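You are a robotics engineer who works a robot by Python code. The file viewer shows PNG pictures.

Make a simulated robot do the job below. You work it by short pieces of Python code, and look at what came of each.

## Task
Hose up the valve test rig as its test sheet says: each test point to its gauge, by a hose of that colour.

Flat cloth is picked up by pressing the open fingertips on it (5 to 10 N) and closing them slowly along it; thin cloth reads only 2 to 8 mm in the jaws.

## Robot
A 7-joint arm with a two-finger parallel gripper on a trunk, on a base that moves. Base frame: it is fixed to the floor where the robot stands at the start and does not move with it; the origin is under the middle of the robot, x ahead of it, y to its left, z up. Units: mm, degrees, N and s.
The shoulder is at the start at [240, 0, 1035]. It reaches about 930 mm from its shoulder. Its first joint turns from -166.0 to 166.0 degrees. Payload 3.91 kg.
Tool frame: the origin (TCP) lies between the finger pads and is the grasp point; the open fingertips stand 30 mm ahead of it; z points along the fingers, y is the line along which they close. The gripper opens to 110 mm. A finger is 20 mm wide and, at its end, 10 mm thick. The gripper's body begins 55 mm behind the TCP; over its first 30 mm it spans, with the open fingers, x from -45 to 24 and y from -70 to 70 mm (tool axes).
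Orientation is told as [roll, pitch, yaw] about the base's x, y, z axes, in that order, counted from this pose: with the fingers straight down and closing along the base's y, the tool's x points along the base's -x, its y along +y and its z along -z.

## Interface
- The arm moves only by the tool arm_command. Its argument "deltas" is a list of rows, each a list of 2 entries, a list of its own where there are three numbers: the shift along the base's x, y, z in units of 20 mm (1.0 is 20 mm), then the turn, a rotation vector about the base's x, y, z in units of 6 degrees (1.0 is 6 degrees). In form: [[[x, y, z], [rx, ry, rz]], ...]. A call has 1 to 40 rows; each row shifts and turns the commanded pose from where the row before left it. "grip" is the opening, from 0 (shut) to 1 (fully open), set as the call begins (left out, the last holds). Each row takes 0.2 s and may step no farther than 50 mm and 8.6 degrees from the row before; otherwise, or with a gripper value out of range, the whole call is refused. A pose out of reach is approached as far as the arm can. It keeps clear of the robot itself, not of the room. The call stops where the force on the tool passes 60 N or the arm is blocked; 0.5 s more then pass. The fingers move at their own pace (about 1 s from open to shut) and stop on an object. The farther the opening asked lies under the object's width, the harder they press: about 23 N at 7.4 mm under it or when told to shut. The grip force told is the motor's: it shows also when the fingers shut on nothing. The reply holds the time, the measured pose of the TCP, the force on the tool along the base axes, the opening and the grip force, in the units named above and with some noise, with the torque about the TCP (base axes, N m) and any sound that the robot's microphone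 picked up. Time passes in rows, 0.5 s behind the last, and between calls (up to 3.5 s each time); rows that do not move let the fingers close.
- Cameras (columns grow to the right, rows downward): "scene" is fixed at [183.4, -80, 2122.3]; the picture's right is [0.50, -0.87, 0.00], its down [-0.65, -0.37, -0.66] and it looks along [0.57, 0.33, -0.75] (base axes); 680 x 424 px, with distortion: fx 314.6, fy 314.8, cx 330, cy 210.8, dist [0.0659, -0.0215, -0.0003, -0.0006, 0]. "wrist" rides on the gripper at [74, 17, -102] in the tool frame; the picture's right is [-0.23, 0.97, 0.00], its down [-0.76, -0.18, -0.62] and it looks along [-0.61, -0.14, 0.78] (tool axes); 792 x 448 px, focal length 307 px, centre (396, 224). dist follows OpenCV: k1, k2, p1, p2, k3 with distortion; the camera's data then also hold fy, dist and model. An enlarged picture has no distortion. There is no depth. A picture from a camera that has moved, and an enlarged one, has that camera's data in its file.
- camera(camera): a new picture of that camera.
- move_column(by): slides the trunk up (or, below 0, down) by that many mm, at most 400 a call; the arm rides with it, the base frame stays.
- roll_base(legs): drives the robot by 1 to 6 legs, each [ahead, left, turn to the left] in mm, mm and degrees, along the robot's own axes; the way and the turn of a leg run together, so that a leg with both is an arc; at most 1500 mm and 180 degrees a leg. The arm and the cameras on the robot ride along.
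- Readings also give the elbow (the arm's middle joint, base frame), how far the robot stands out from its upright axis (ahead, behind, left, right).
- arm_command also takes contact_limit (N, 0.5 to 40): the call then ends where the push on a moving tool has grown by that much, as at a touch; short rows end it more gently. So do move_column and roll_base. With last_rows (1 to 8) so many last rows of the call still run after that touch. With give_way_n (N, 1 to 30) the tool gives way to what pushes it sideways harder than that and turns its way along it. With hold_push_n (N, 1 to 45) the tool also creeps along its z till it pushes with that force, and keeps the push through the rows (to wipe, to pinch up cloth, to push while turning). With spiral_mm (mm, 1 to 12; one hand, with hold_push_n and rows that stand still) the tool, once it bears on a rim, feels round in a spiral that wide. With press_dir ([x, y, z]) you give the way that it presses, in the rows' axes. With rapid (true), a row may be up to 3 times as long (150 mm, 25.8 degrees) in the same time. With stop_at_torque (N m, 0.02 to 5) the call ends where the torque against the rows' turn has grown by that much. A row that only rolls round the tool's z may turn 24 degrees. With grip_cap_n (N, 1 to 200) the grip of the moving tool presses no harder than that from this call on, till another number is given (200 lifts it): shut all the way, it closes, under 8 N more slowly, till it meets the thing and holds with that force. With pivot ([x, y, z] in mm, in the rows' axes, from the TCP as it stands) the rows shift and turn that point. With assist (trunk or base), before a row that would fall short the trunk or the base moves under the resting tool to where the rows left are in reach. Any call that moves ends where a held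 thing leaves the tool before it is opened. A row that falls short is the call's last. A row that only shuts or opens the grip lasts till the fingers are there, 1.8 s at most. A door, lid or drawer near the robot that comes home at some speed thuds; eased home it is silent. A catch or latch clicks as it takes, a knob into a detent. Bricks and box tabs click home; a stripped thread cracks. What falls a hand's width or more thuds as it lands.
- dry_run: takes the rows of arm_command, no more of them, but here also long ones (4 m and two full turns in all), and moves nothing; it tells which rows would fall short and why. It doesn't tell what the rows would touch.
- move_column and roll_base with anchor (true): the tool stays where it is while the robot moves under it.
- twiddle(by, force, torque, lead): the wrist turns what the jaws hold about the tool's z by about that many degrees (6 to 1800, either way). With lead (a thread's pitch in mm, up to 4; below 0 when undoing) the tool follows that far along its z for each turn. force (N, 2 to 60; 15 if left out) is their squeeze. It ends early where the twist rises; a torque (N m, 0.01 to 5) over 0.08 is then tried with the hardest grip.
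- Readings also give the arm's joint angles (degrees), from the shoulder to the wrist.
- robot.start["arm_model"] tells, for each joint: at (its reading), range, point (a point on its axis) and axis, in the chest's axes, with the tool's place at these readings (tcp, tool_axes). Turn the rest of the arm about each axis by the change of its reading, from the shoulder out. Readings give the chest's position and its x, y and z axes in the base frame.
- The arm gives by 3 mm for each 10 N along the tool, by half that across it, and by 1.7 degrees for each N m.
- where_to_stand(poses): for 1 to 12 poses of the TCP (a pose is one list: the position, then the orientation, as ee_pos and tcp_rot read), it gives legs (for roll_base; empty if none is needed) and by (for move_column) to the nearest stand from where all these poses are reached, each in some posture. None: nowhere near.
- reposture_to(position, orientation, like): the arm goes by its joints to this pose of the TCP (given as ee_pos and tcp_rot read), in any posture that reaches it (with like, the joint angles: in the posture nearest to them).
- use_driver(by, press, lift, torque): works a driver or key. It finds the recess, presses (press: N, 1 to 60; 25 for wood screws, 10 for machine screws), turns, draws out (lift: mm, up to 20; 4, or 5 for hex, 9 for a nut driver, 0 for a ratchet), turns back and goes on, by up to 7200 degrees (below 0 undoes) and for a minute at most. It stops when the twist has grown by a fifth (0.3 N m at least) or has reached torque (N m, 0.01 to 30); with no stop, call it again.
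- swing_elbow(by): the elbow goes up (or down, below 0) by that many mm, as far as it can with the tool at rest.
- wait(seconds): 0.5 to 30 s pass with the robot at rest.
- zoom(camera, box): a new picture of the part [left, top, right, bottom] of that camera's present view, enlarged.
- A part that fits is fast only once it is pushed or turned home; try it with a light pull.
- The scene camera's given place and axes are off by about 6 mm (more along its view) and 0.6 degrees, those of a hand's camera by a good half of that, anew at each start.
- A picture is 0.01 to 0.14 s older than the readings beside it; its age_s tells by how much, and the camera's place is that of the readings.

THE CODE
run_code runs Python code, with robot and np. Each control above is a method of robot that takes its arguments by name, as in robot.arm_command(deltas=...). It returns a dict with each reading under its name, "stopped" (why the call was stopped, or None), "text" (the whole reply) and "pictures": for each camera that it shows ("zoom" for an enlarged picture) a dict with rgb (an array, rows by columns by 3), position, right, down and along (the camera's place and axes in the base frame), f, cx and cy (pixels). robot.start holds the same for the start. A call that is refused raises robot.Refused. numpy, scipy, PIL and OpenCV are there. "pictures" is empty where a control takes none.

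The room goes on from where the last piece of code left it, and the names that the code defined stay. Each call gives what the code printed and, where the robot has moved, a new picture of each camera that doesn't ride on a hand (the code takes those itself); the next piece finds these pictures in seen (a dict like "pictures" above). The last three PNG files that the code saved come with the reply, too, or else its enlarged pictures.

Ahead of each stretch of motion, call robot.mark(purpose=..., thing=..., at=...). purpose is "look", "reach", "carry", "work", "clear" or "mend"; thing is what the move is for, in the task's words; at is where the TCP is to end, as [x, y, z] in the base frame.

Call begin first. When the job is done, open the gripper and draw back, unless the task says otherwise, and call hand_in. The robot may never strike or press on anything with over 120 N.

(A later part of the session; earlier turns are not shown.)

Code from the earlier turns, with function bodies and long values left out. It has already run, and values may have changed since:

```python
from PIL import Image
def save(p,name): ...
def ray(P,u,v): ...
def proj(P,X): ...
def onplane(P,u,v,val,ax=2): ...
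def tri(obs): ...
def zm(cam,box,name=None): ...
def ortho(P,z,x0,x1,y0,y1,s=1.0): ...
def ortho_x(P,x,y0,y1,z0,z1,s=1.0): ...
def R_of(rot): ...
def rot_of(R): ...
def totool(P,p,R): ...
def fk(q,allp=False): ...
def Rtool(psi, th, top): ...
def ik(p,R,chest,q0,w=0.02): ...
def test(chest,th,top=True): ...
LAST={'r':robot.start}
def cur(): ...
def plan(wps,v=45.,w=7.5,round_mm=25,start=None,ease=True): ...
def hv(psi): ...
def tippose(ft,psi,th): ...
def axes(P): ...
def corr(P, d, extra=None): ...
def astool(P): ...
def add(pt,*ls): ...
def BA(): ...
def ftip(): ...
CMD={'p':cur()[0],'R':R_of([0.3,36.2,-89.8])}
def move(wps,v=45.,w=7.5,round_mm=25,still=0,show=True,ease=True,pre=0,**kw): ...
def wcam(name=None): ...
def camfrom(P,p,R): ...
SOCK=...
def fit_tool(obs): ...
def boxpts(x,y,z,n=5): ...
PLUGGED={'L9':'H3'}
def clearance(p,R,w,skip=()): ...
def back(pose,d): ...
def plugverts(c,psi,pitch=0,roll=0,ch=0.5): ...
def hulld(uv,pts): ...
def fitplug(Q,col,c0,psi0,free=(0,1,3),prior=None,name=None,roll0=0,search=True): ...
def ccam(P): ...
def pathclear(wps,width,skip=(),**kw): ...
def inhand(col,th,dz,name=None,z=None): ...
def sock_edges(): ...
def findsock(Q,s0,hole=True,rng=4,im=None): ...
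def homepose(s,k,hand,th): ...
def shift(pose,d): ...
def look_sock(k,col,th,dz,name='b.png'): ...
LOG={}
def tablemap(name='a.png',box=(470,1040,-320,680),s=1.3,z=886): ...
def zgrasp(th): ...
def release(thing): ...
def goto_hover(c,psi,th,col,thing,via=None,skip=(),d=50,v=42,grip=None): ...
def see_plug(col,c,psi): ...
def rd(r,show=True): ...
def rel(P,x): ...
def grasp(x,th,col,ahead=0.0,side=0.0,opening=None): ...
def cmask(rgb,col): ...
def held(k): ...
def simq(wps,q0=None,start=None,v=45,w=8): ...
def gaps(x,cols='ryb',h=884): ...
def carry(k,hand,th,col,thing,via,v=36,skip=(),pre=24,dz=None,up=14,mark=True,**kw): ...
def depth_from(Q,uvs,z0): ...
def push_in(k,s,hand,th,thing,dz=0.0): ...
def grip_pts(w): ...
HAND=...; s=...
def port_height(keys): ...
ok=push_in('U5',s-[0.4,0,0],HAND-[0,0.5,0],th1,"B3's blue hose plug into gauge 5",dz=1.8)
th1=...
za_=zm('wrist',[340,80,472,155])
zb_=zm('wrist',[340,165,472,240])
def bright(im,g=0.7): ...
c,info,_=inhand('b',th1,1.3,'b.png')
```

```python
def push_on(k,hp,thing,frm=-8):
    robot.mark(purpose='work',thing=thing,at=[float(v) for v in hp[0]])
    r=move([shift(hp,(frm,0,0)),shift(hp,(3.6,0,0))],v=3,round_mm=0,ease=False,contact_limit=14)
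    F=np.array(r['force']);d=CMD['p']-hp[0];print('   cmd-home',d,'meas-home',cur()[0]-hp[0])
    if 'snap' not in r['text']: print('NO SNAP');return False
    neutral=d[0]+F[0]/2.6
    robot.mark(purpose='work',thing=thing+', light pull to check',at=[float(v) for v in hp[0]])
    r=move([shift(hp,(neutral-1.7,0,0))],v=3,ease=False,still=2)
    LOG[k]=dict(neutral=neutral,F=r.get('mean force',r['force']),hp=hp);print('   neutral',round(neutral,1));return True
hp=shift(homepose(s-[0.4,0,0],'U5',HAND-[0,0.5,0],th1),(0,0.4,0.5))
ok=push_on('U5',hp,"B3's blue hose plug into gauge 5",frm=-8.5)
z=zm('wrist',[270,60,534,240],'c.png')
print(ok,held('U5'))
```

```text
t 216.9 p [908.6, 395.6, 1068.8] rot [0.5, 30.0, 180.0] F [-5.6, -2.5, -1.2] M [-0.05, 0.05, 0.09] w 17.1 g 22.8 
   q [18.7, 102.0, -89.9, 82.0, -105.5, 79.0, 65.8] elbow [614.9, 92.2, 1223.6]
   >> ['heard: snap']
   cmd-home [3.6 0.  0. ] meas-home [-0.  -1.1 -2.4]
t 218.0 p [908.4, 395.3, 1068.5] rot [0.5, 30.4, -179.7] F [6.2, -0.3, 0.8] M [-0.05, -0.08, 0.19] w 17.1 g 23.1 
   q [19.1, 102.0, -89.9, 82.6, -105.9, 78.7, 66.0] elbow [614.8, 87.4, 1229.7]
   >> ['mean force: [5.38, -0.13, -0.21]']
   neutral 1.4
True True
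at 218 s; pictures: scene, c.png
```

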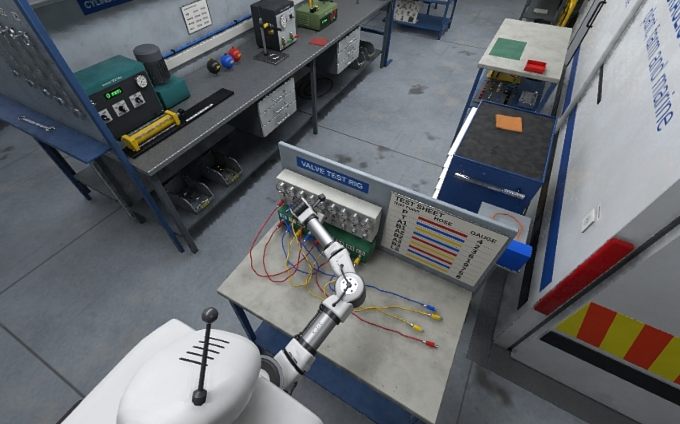

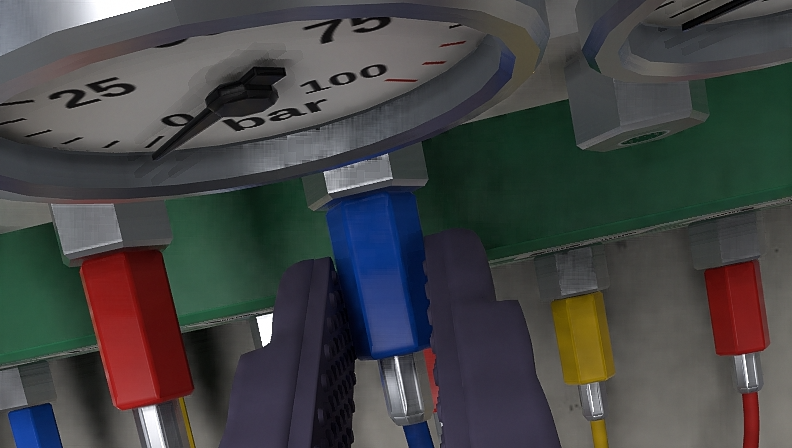

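```python
def zgrasp(th): return 880.3+2.0+10*np.sin(np.radians(th))
PLUGGED['U5']='H1'
release("blue hose plug in gauge 5")
th1=32
x=goto_hover((874,-161),-86,th1,'b',"free plug of B1's blue hose",via=[tippose((800,230,1110),-30,th1),tippose((835,0,1030),-68,th1)],skip=('plugU5',),v=46)
gaps(x)
tablemap('c.png',box=(540,1060,-20,700),s=1.8)
```

```text
>> ['mean force: [0.29, -0.15, -0.18]']
(17, (15.6, 'tipL', 'plugU4'), 0)
t 223.1 p [868.4, -119.7, 952.8] rot [0.4, 31.7, 94.0] F [-0.2, 0.0, 0.9] M [-0.03, 0.0, -0.05] w 33.7 g 0.0 
   q [52.7, 96.0, -102.2, 72.9, -111.1, 89.7, 107.6] elbow [517.0, -92.6, 1187.0]
plug [ 875.22 -161.77  888.3   -84.7     0.      0.  ] 0.9033816425120773
nearest on left / right {'r': (None, None), 'y': (None, -30.3), 'b': (None, None)}
at 223 s; pictures: scene, a.png, b.png, c.png
```

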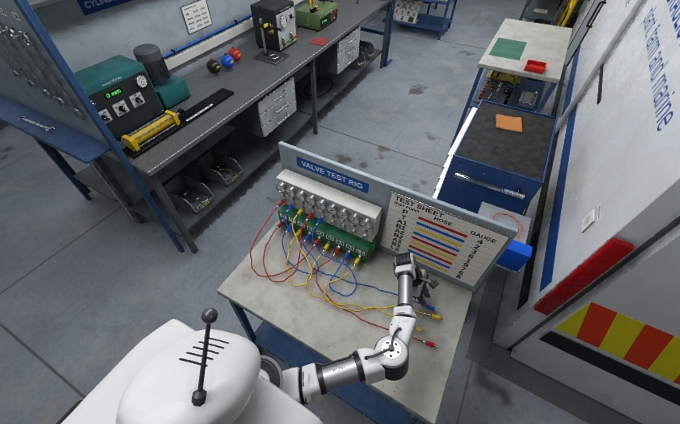

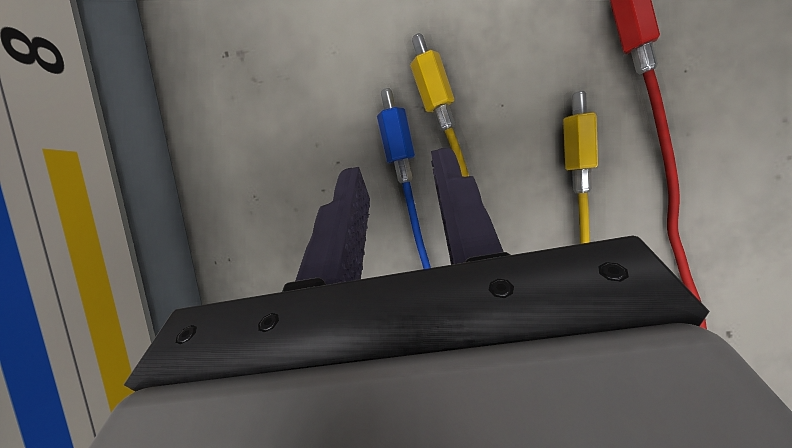

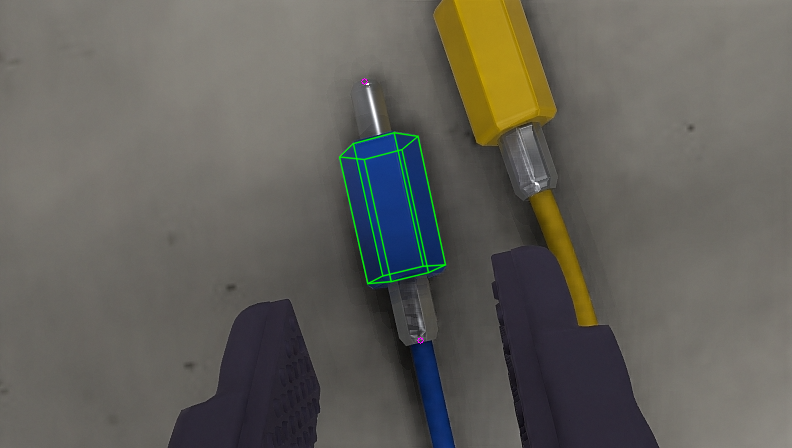

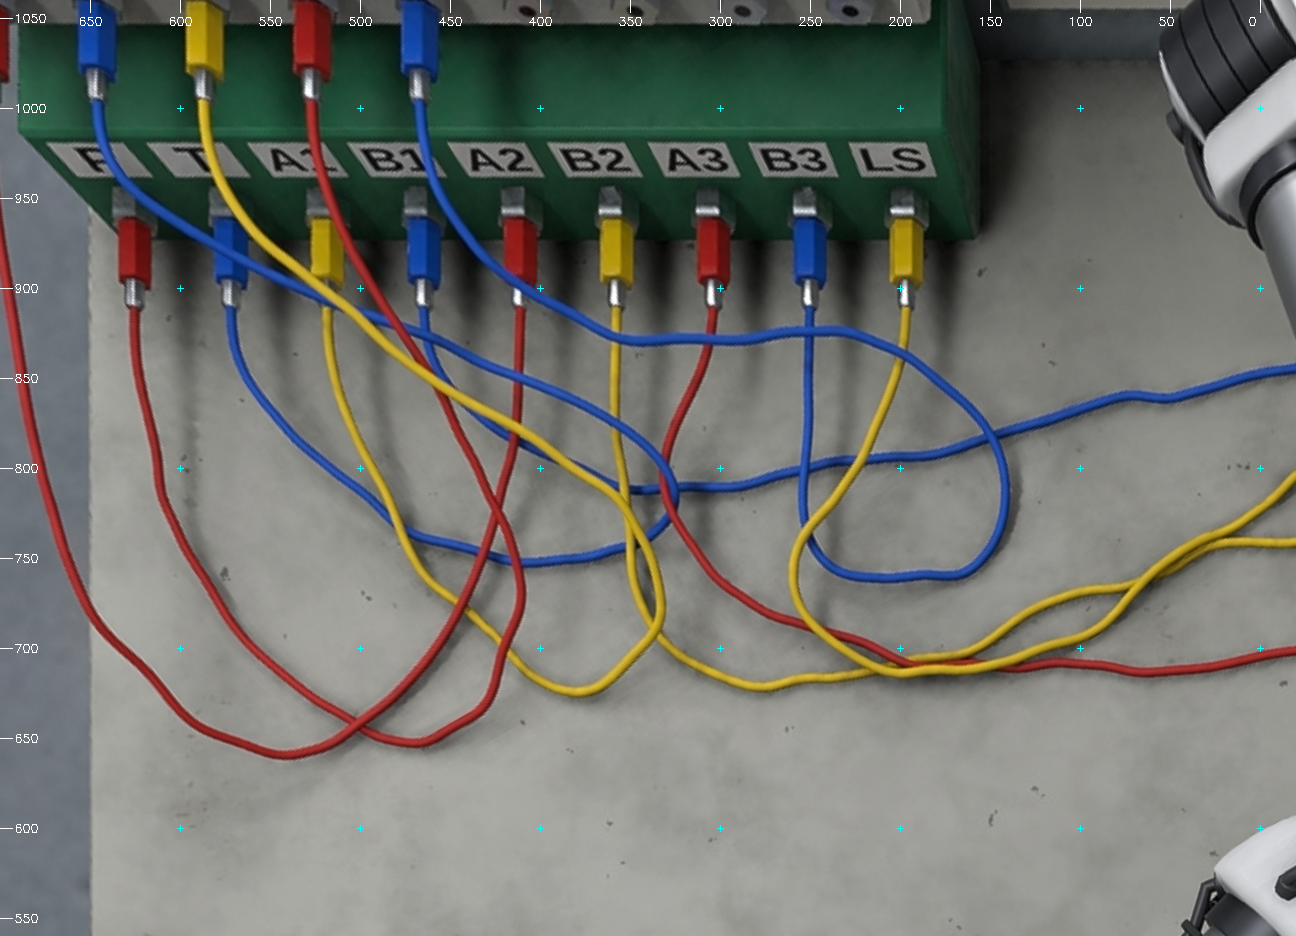

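```python
HAND=grasp(x,th1,'b',side=0.8,opening=27)
if HAND is not None:
    s,HAND=carry('U6',HAND,th1,'b',"B1's blue hose to gauge 6",[tippose((872,-150,965),-82,th1),tippose((825,10,1080),-55,th1),tippose((800,210,1100),-20,th1),tippose((830,330,1082),-3,th1)],v=34,pre=30,up=14)
    port_height(['U6','U7','U8'])
    W=wcam('d.png')
```

```text
down F [0.2 0.5 0.9] meas-cmd [-1.3  0.1 -0.9] w 26.5
   >> ['mean force: [-0.01, -0.02, 0.17]']
width 16.7 F [-1.1, -0.7, -0.6]
hand [0.4 0.2 0.7] {'yaw': np.float64(0.0), 'roll': np.float64(0.3), 'ok': 0.62}
(22, (24.6, 'tipL', 'plugU5'), 21)
t 230.5 p [878.2, 343.4, 1067.5] rot [0.3, 31.9, 179.9] F [-0.2, -0.3, -0.7] M [-0.01, 0.02, 0.02] w 16.7 g 23.0 
   q [29.6, 104.3, -89.9, 95.6, -105.6, 76.7, 69.9] elbow [588.4, 28.7, 1238.4]
   >> ['mean force: [0.7, -0.13, 0.07]']
hand [0.38 0.48 0.7 ] {'yaw': np.float64(-1.0), 'roll': np.float64(3.8), 'ok': 0.62} socket [ 944.3  344.9 1046.6] 0.219 vs model [1.95 0.7  0.  ] meas-cmd [-1.58 -0.65 -3.24]
[array([ 944.3,  344.9, 1046.6]), array([ 944.6,  292.6, 1046.6]), array([ 945.1,  240. , 1046.6])] 52.47652451334787 port z in commanded frame 1047.9849244143813
at 231 s; pictures: scene, c.png, a.png, d.png
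```

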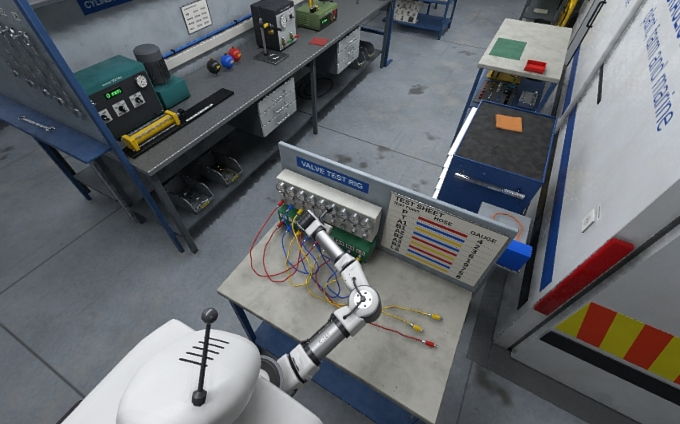

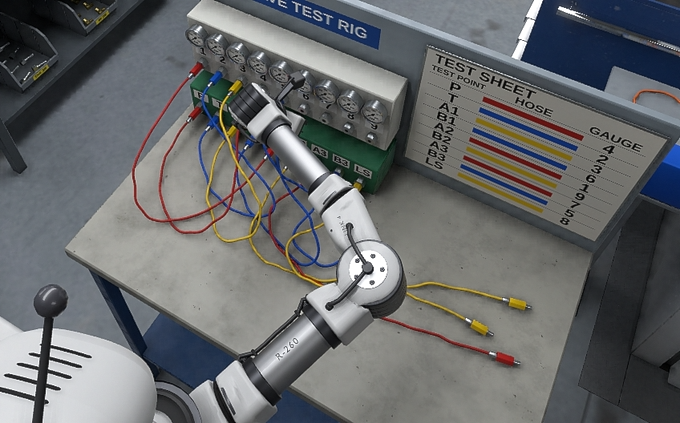

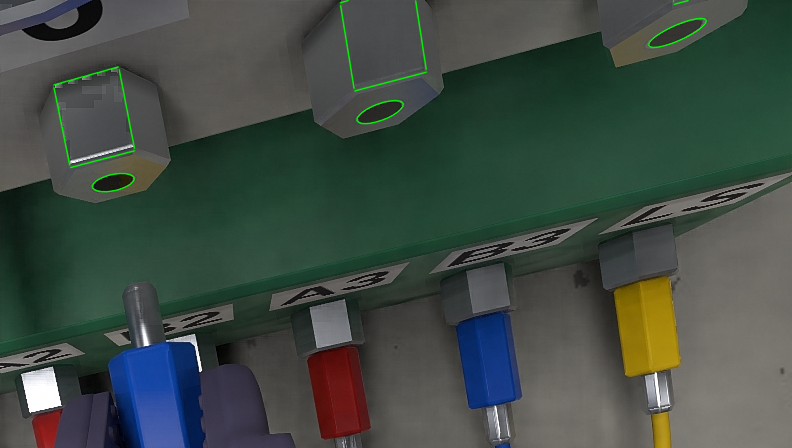

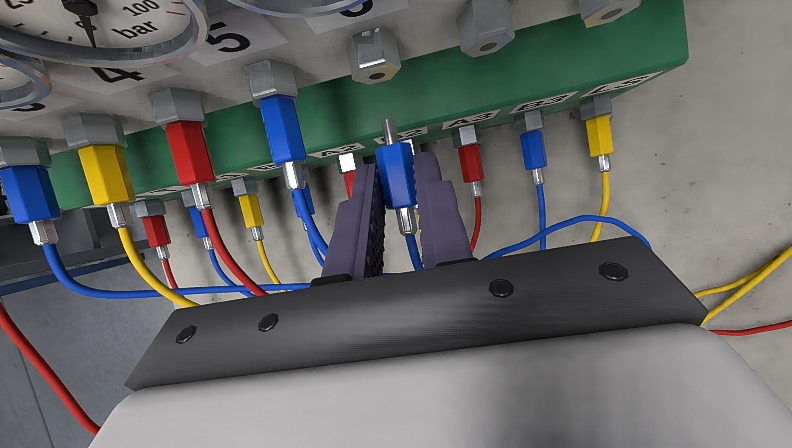

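```python
ok=push_in('U6',s-[0.2,0,0],HAND-[0,0.3,0],th1,"B1's blue hose plug into gauge 6",dz=0.3)
z=zm('wrist',[270,60,534,240],'c.png')
print(ok,held('U6'))
if ok and held('U6'): PLUGGED['U6']='H2'
tablemap('a.png',box=(600,1000,-290,400),s=2.0)
```

```text
t 232.8 p [911.7, 343.3, 1068.8] rot [0.4, 31.6, -180.0] F [-5.5, -3.0, -2.6] M [-0.08, 0.1, -0.04] w 16.7 g 22.8 
   q [26.4, 103.3, -90.7, 87.5, -105.1, 75.6, 64.8] elbow [599.5, 47.9, 1234.6]
   >> ['heard: snap']
   cmd-home [3.6 0.  0. ] meas-home [-0.5 -1.4 -2.2]
t 233.6 p [911.7, 343.2, 1068.7] rot [0.3, 31.8, -179.9] F [3.5, -3.2, -0.4] M [-0.05, 0.1, 0.14] w 16.7 g 23.1 
   q [26.5, 103.3, -90.7, 87.9, -105.4, 75.5, 65.0] elbow [602.0, 45.6, 1232.4]
   >> ['mean force: [3.36, -2.98, -1.55]']
   neutral 1.3
True True
at 234 s; pictures: scene, c.png, a.png
```

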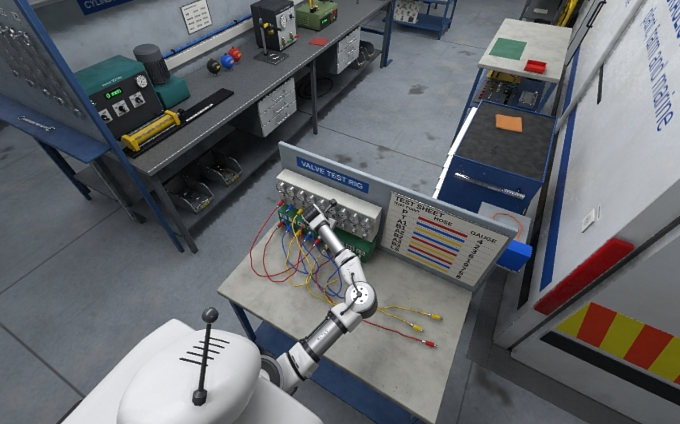

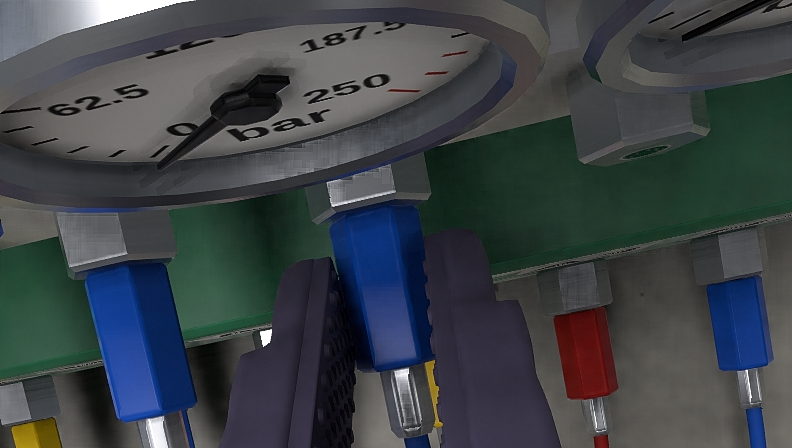

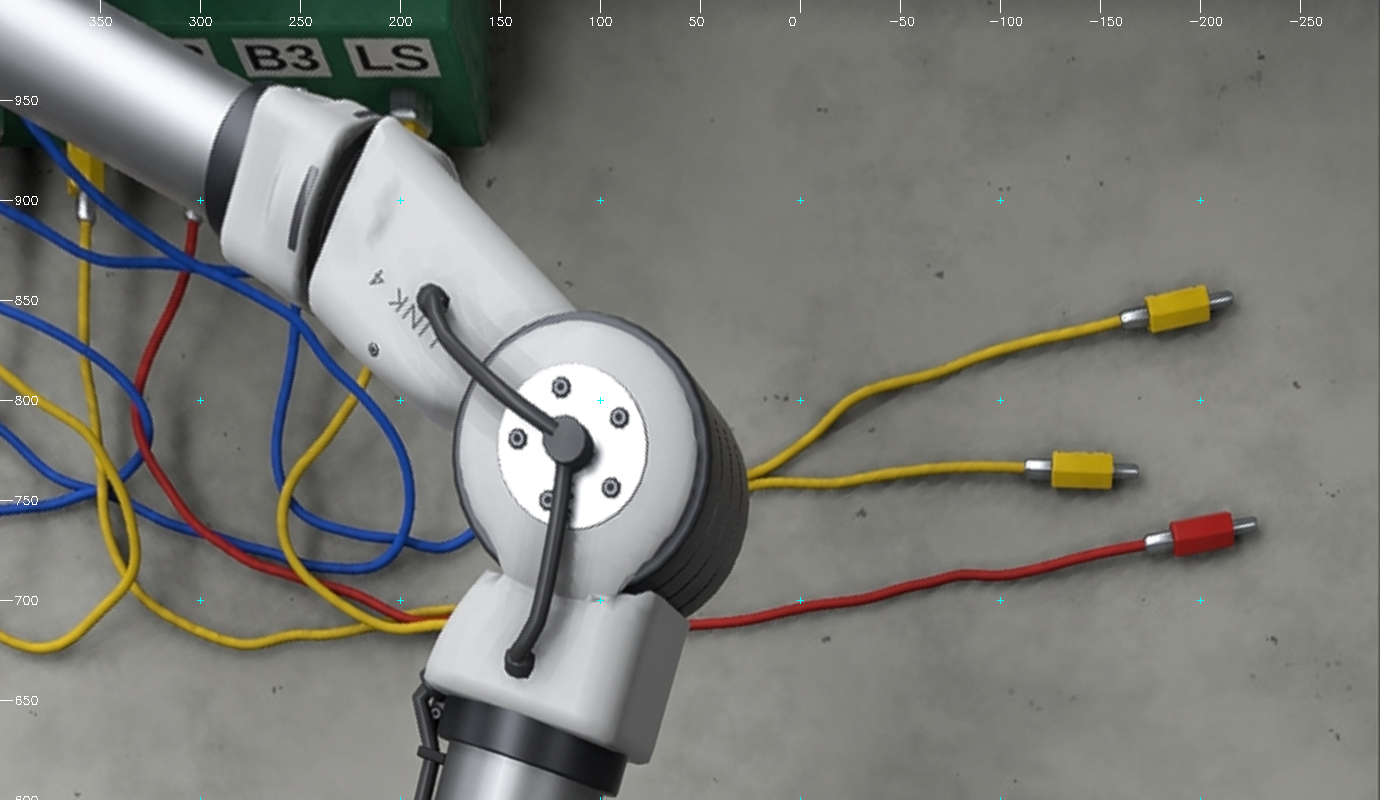

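```python
release("blue hose plug in gauge 6")
x=goto_hover((846,-190),-80,th1,'y',"free plug of LS's yellow hose",via=[tippose((800,190,1110),-30,th1),tippose((815,-30,1030),-65,th1)],skip=('plugU6',),v=46)
gaps(x)
tablemap('c.png',box=(540,1060,-80,500),s=2)
```

```text
>> ['mean force: [0.0, -0.68, 0.0]']
(16, (15.6, 'tipL', 'gauges'), 0)
t 238.8 p [837.2, -149.2, 954.5] rot [0.0, 31.8, 99.9] F [0.2, -0.6, -0.2] M [-0.01, 0.0, -0.03] w 33.7 g 0.1 
   q [61.5, 96.2, -100.9, 82.0, -113.6, 86.7, 103.1] elbow [473.8, -126.8, 1183.5]
plug [ 849.2  -189.31  888.3   -77.53    0.      0.  ] 0.8671497584541062
nearest on left / right {'r': (None, None), 'y': (None, None), 'b': (None, None)}
at 239 s; pictures: scene, a.png, b.png, c.png
```

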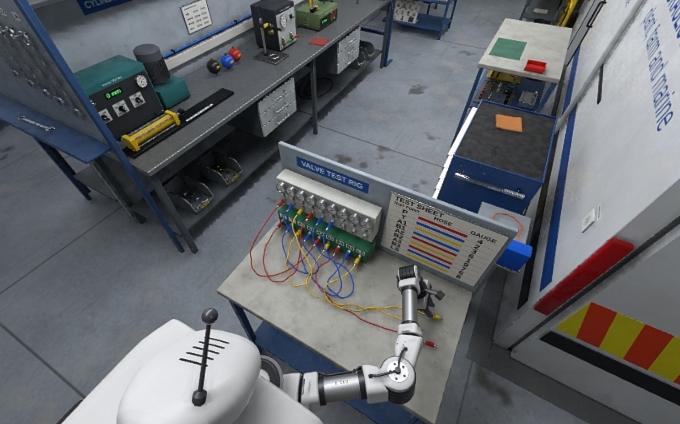

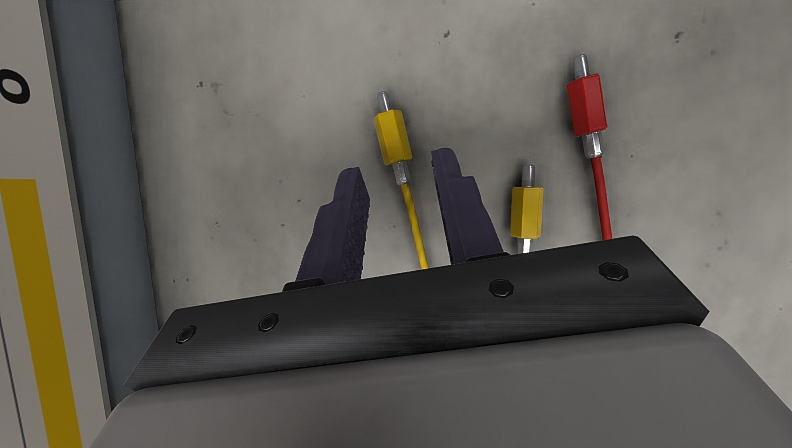

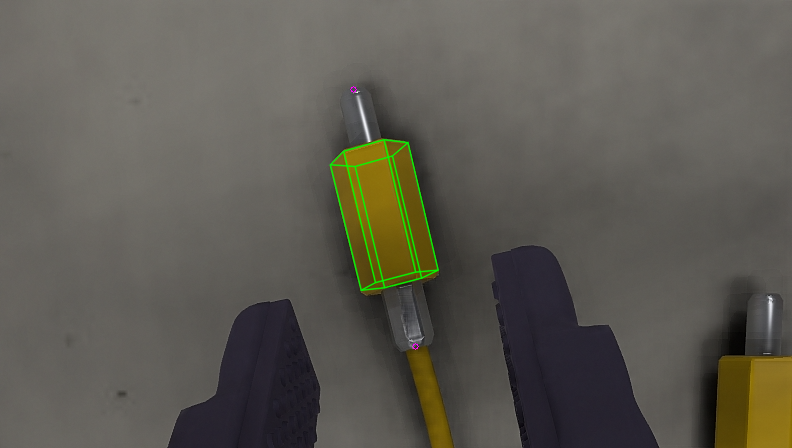

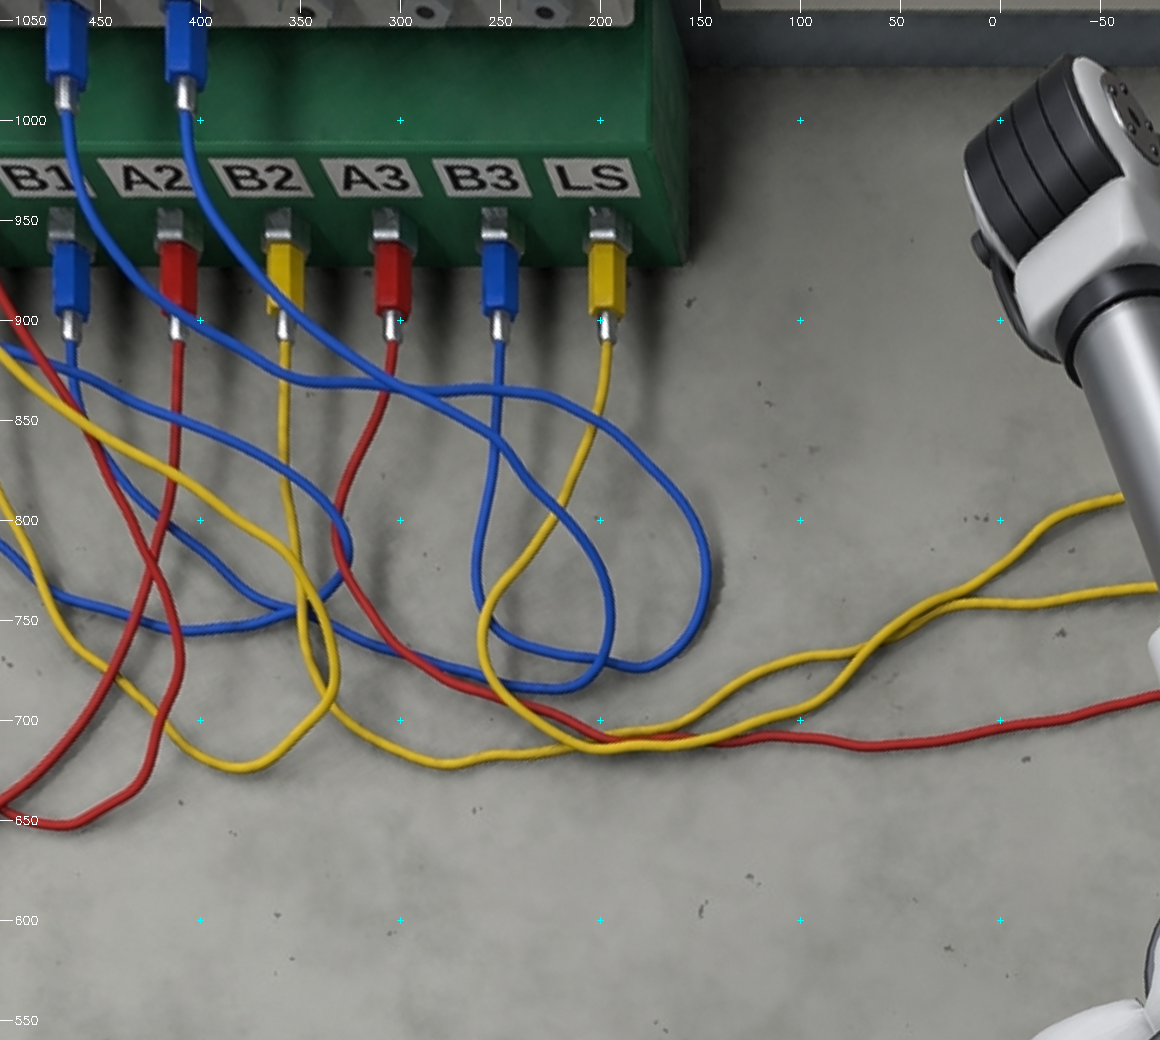

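```python
HAND=grasp(x,th1,'y')
if HAND is not None:
    s,HAND=carry('U8',HAND,th1,'y',"LS's yellow hose to gauge 8",[tippose((838,-175,965),-73,th1),tippose((790,-10,1075),-45,th1),tippose((775,170,1090),-14,th1)],v=36,pre=30,up=14)
    port_height(['U8','U9'])
    W=wcam('d.png')
```

```text
down F [ 0.3  0.8 -0.1] meas-cmd [-2.  -1.8 -2.3] w 33.8
   >> ['mean force: [-0.13, 0.1, 0.35]']
width 16.5 F [-0.2, -0.4, 0.8]
hand [0.1 0.  0.7] {'yaw': np.float64(0.8), 'roll': np.float64(3.4), 'ok': 0.61}
(19, (37.9, 'tipL', 'U8'), 18)
t 245.6 p [879.4, 238.6, 1068.2] rot [-0.1, 32.0, 179.5] F [-0.6, -0.5, 0.0] M [-0.03, 0.0, 0.02] w 16.5 g 23.2 
   q [43.6, 103.5, -87.9, 100.9, -104.2, 73.3, 62.3] elbow [546.9, -42.9, 1234.9]
   >> ['mean force: [0.34, -0.22, -0.52]']
hand [0.01 0.49 0.7 ] {'yaw': np.float64(-1.3), 'roll': np.float64(2.2), 'ok': 0.54} socket [ 945.05  240.65 1046.6 ] 0.232 vs model [2.2  0.45 0.  ] meas-cmd [-1.19 -1.7  -2.54]
[array([ 945.1,  240.7, 1046.6]), array([ 945.6,  188.1, 1046.6])] 52.60342194192312 port z in commanded frame 1048.3494961481176
at 246 s; pictures: scene, c.png, a.png, d.png
```

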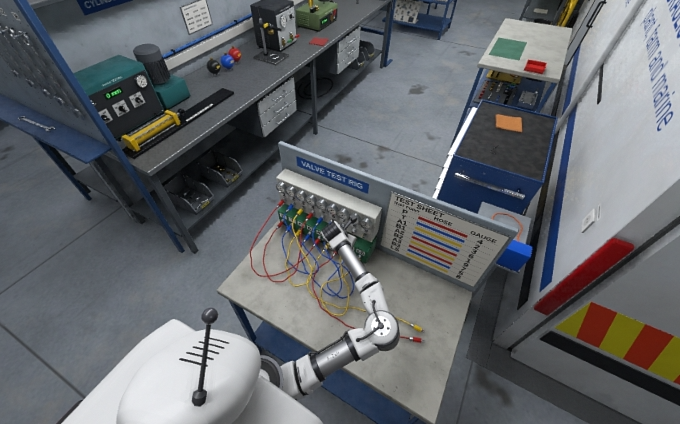

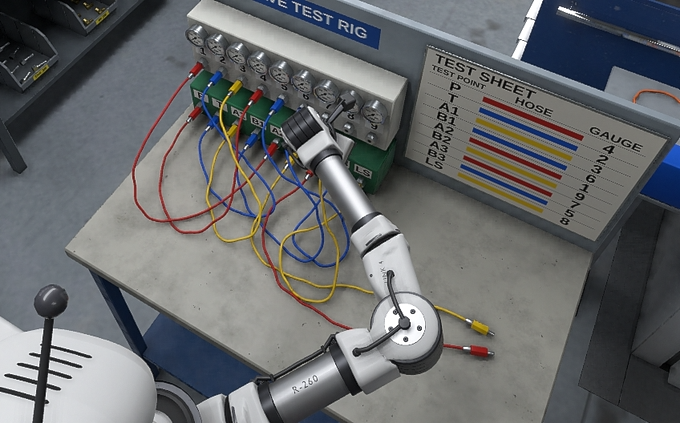

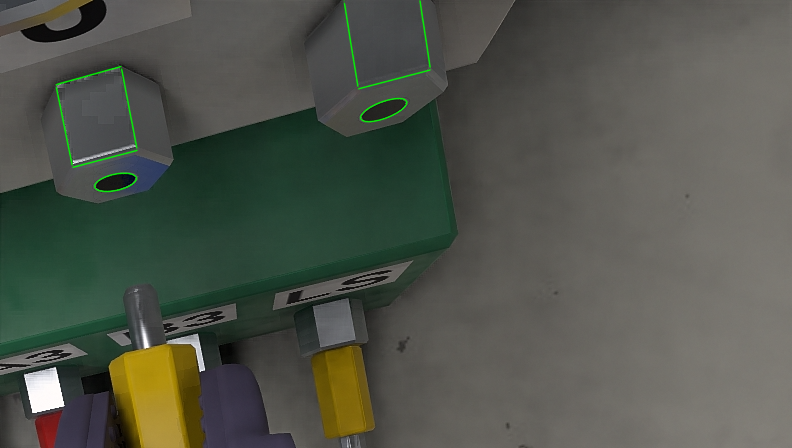

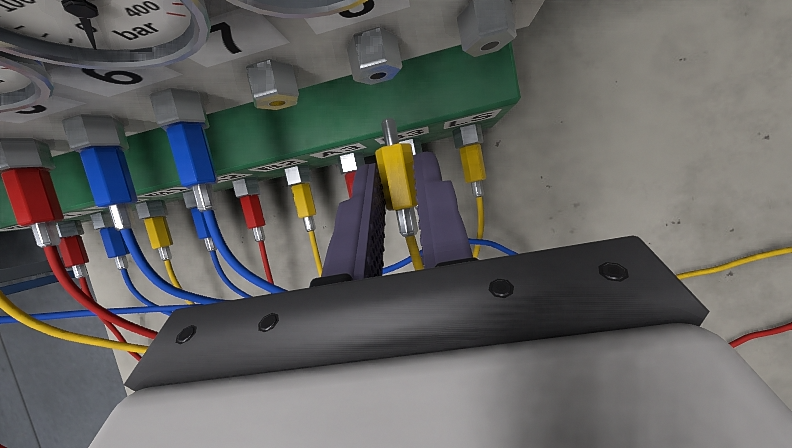

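```python
ok=push_in('U8',s,np.array([HAND[0],0.65,HAND[2]]),th1,"LS's yellow hose plug into gauge 8",dz=0.1)
z=zm('wrist',[270,60,534,240],'c.png')
print(ok,held('U8'))
if ok and held('U8'): PLUGGED['U8']='H3'
tablemap('a.png',box=(560,1000,-290,400),s=2.0)
```

```text
t 248.0 p [912.5, 240.1, 1068.0] rot [-0.1, 31.5, 179.7] F [-9.1, 0.1, -4.2] M [0.0, 0.05, 0.13] w 16.5 g 23.5 
   q [39.9, 102.6, -88.8, 92.8, -103.4, 72.3, 57.3] elbow [558.3, -27.7, 1226.0]
   >> ['heard: snap']
   cmd-home [3.6 0.  0. ] meas-home [-1.   0.1 -2.8]
t 248.8 p [912.4, 240.0, 1067.8] rot [0.0, 31.8, 179.8] F [5.5, 0.8, -2.7] M [-0.01, 0.1, 0.21] w 16.5 g 22.6 
   q [40.2, 102.7, -88.7, 93.3, -103.7, 72.2, 57.6] elbow [562.6, -28.6, 1230.4]
   >> ['mean force: [4.5, 0.44, -2.06]']
   neutral -0.2
True True
at 249 s; pictures: scene, c.png, a.png
```

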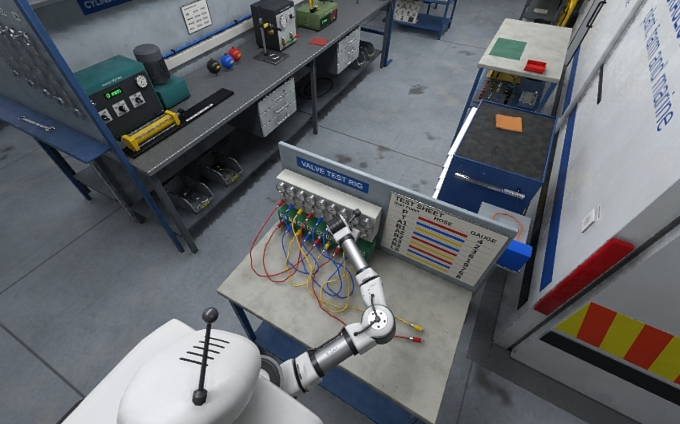

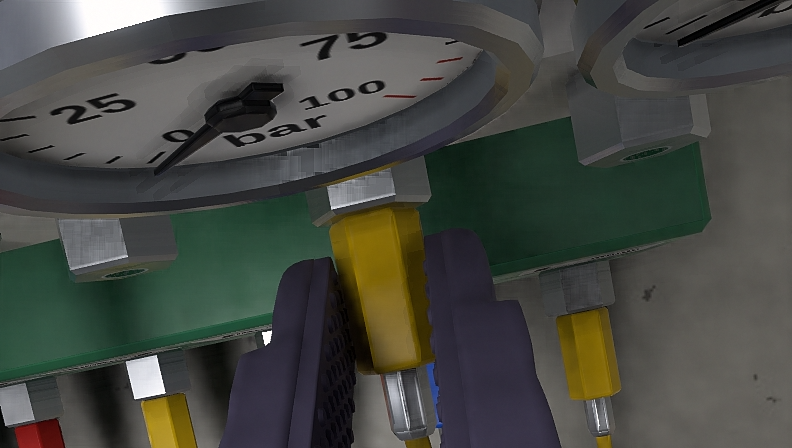

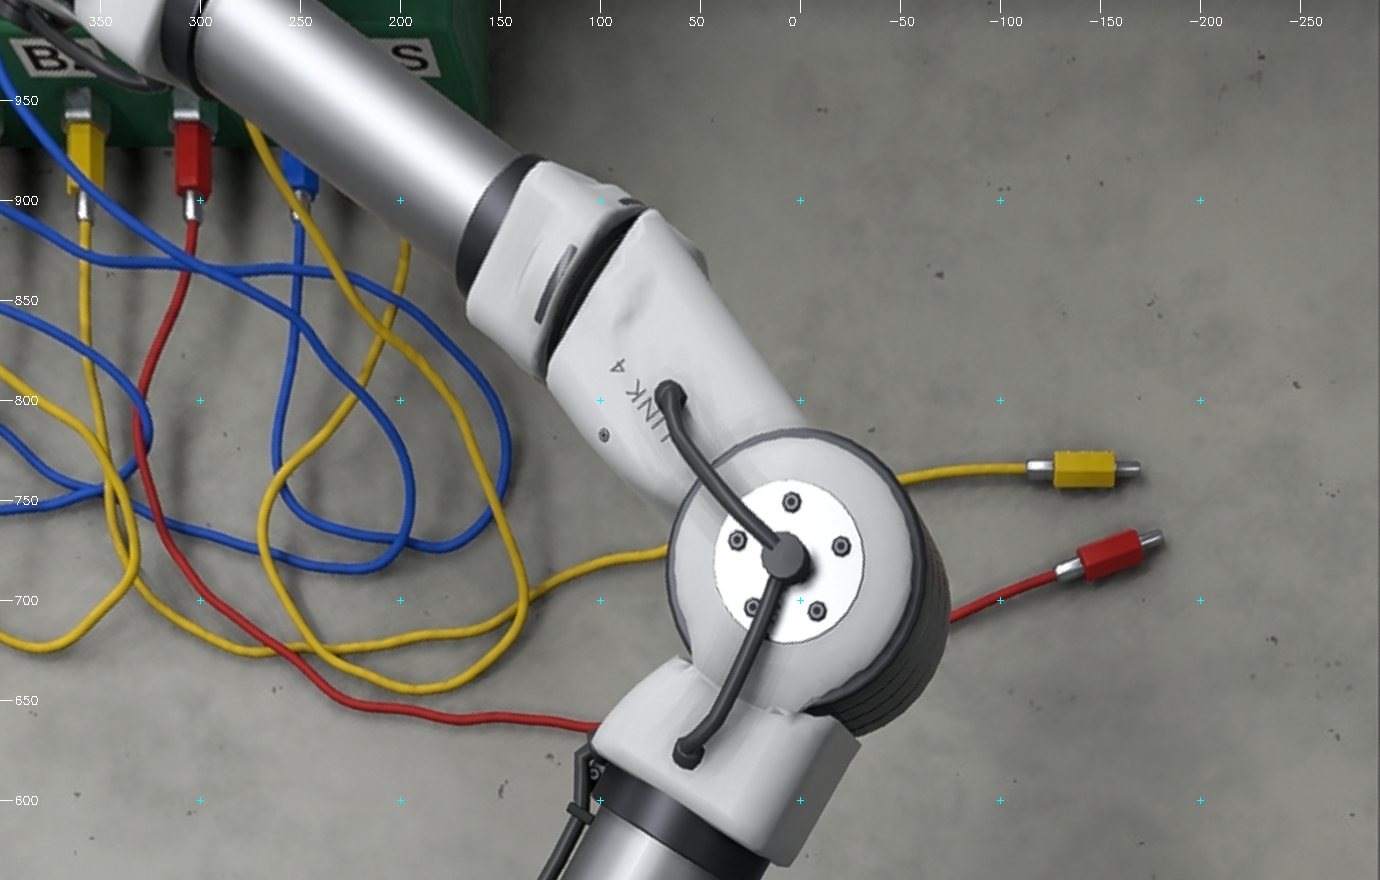

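```python
release("yellow hose plug in gauge 8")
x=goto_hover((724,-157),-70,th1,'r',"free plug of A3's red hose",via=[tippose((790,90,1095),-28,th1)],skip=('plugU8',),v=46)
gaps(x)
```

```text
>> ['mean force: [-0.27, -0.21, -0.48]']
(13, (15.9, 'tipL', 'gauges'), 0)
t 253.2 p [709.5, -117.1, 952.1] rot [0.1, 31.9, 109.9] F [-0.1, 0.3, -0.1] M [-0.03, 0.0, -0.02] w 33.8 g 0.0 
   q [81.9, 96.6, -98.1, 115.5, -118.4, 88.3, 106.4] elbow [354.3, -178.7, 1189.3]
plug [ 725.98 -157.37  888.3   -68.87    0.      0.  ] 0.7183770883054893
nearest on left / right {'r': (None, None), 'y': (35.5, None), 'b': (None, None)}
at 253 s; pictures: scene, a.png, b.png
```

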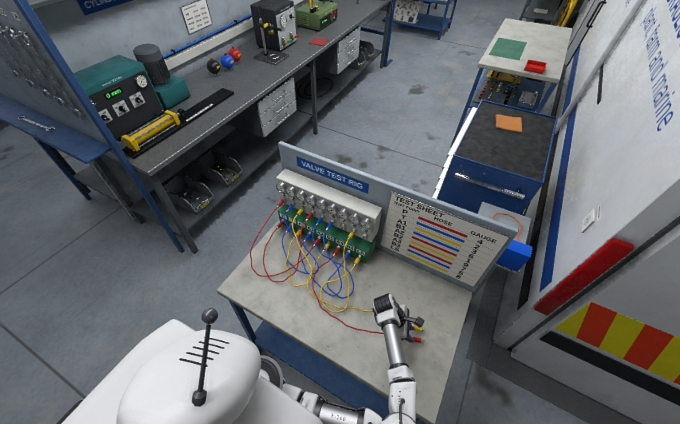

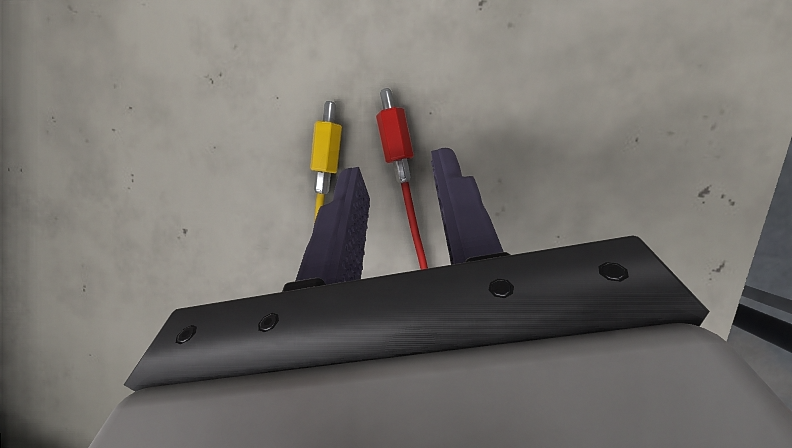

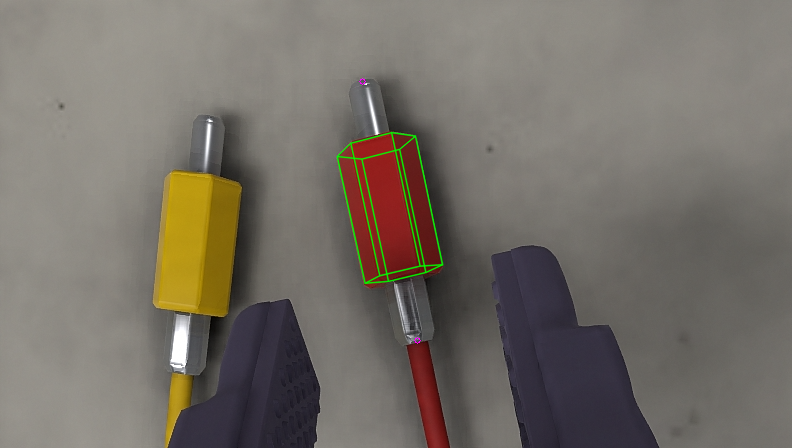

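```python
HAND=grasp(x,th1,'r')
if HAND is not None:
    s,HAND=carry('U7',HAND,th1,'r',"A3's red hose to gauge 7",[tippose((718,-140,965),-66,th1),tippose((705,50,1075),-42,th1),tippose((745,230,1100),-14,th1),tippose((815,288,1083),-2,th1)],v=36,pre=30,up=14)
```

```text
down F [-0.3  0.  -0.1] meas-cmd [-0.7 -0.6 -0.6] w 33.8
   >> ['mean force: [0.14, -0.28, 0.0]']
width 16.7 F [0.5, -0.3, 0.0]
hand [-1.   0.1  0.7] {'yaw': np.float64(0.5), 'roll': np.float64(2.9), 'ok': 0.61}
(20, (24.5, 'tipL', 'plugU6'), 19)
t 260.5 p [879.3, 292.4, 1069.0] rot [0.3, 32.0, 179.9] F [-0.4, 0.2, -0.1] M [0.03, -0.01, 0.0] w 16.7 g 22.9 
   q [36.5, 103.1, -88.1, 98.5, -105.9, 76.0, 66.1] elbow [575.0, -9.8, 1232.7]
   >> ['mean force: [0.34, 0.08, -0.33]']
hand [-1.05  0.27  0.7 ] {'yaw': np.float64(-0.2), 'roll': np.float64(2.7), 'ok': 0.6} socket [ 944.4  292.  1046.6] 0.254 vs model [ 1.8 -0.2  0. ] meas-cmd [-2.1   0.17 -1.74]
at 261 s; pictures: scene, a.png, b.png, c.png
```

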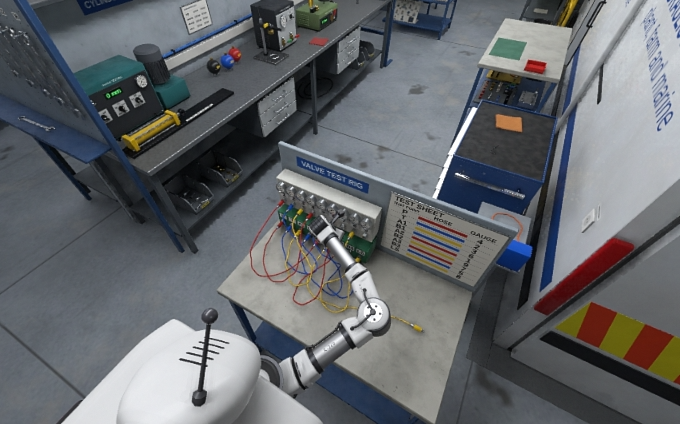

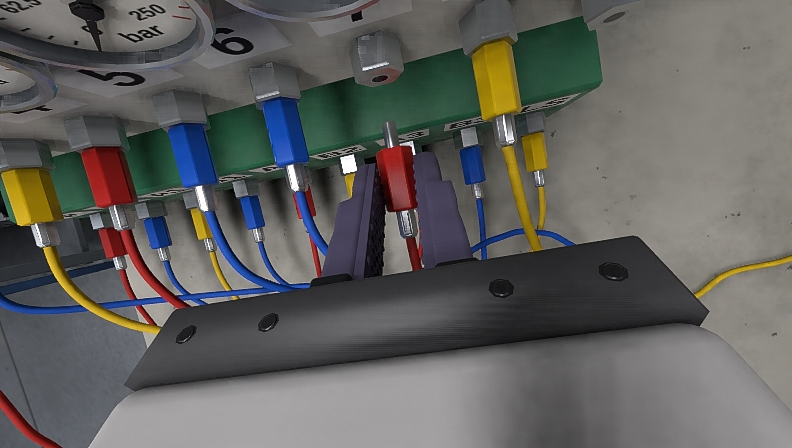

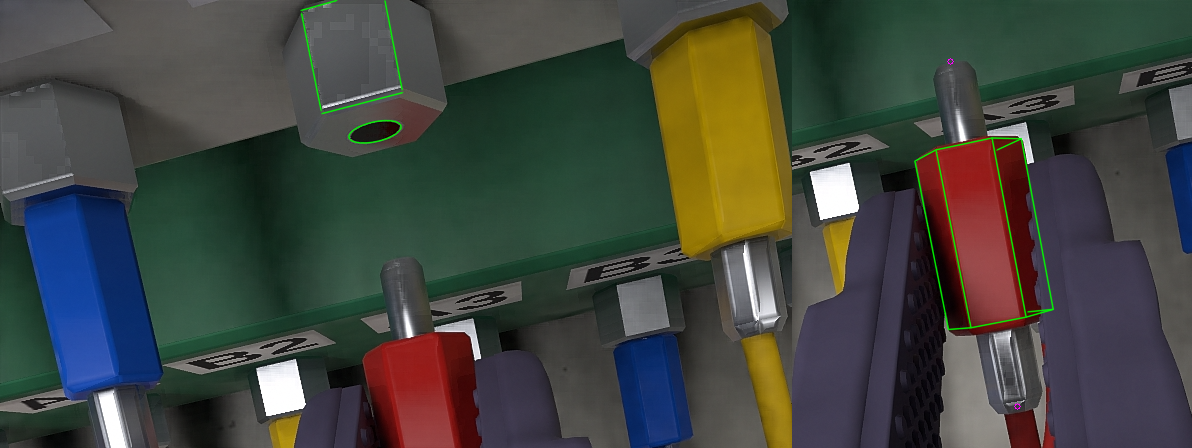

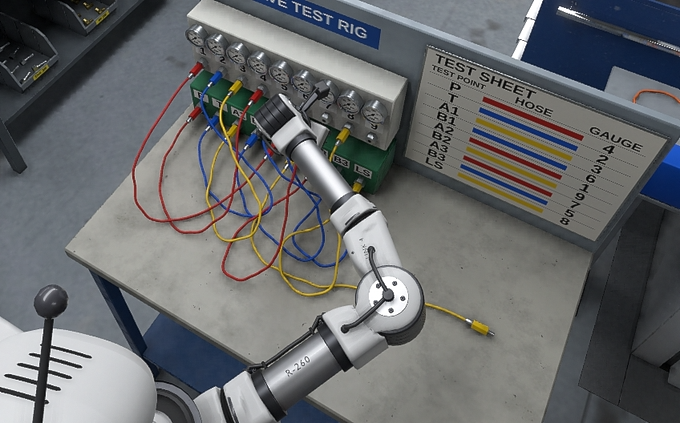

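```python
ok=push_in('U7',s,np.array([HAND[0],0.45,HAND[2]]),th1,"A3's red hose plug into gauge 7",dz=-0.3)
z=zm('wrist',[270,60,534,240],'c.png')
print(ok,held('U7'))
if ok and held('U7'):
    PLUGGED['U7']='H6'
    release("red hose plug in gauge 7")
    x=goto_hover((768,-144),-89,th1,'y',"free plug of B2's yellow hose",via=[tippose((795,130,1100),-35,th1)],skip=('plugU7',),v=46)
    tablemap('c.png',box=(540,1060,-80,500),s=2)
```

```text
t 262.9 p [912.6, 291.5, 1067.4] rot [0.2, 31.7, -179.6] F [-6.9, 0.6, -1.0] M [0.06, 0.07, 0.21] w 16.7 g 22.8 
   q [33.4, 102.2, -88.8, 90.6, -105.2, 74.6, 60.8] elbow [584.0, 5.0, 1228.1]
   >> ['heard: snap']
   cmd-home [3.6 0.  0. ] meas-home [-1.4 -0.1 -3. ]
t 263.7 p [912.5, 291.5, 1067.3] rot [0.2, 32.0, -179.9] F [4.6, 2.6, 0.7] M [0.04, 0.04, 0.21] w 16.7 g 23.0 
   q [33.6, 102.2, -88.7, 91.1, -105.5, 74.5, 61.2] elbow [584.7, 6.7, 1229.3]
   >> ['mean force: [5.0, 2.96, 0.5]']
   neutral 0.7
True True
   >> ['mean force: [0.32, 0.13, 0.15]']
(16, (14.9, 'tipL', 'gauges'), 0)
t 268.6 p [766.3, -102.7, 952.3] rot [0.1, 31.8, 91.1] F [0.2, -0.5, 0.6] M [-0.02, 0.04, 0.02] w 33.8 g 0.1 
   q [66.6, 99.7, -102.2, 98.8, -109.4, 93.2, 121.8] elbow [443.3, -141.8, 1205.6]
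plug [ 768.91 -143.98  888.3   -89.12    0.      0.  ] 0.7785714285714286
at 269 s; pictures: scene, a.png, b.png, c.png
```

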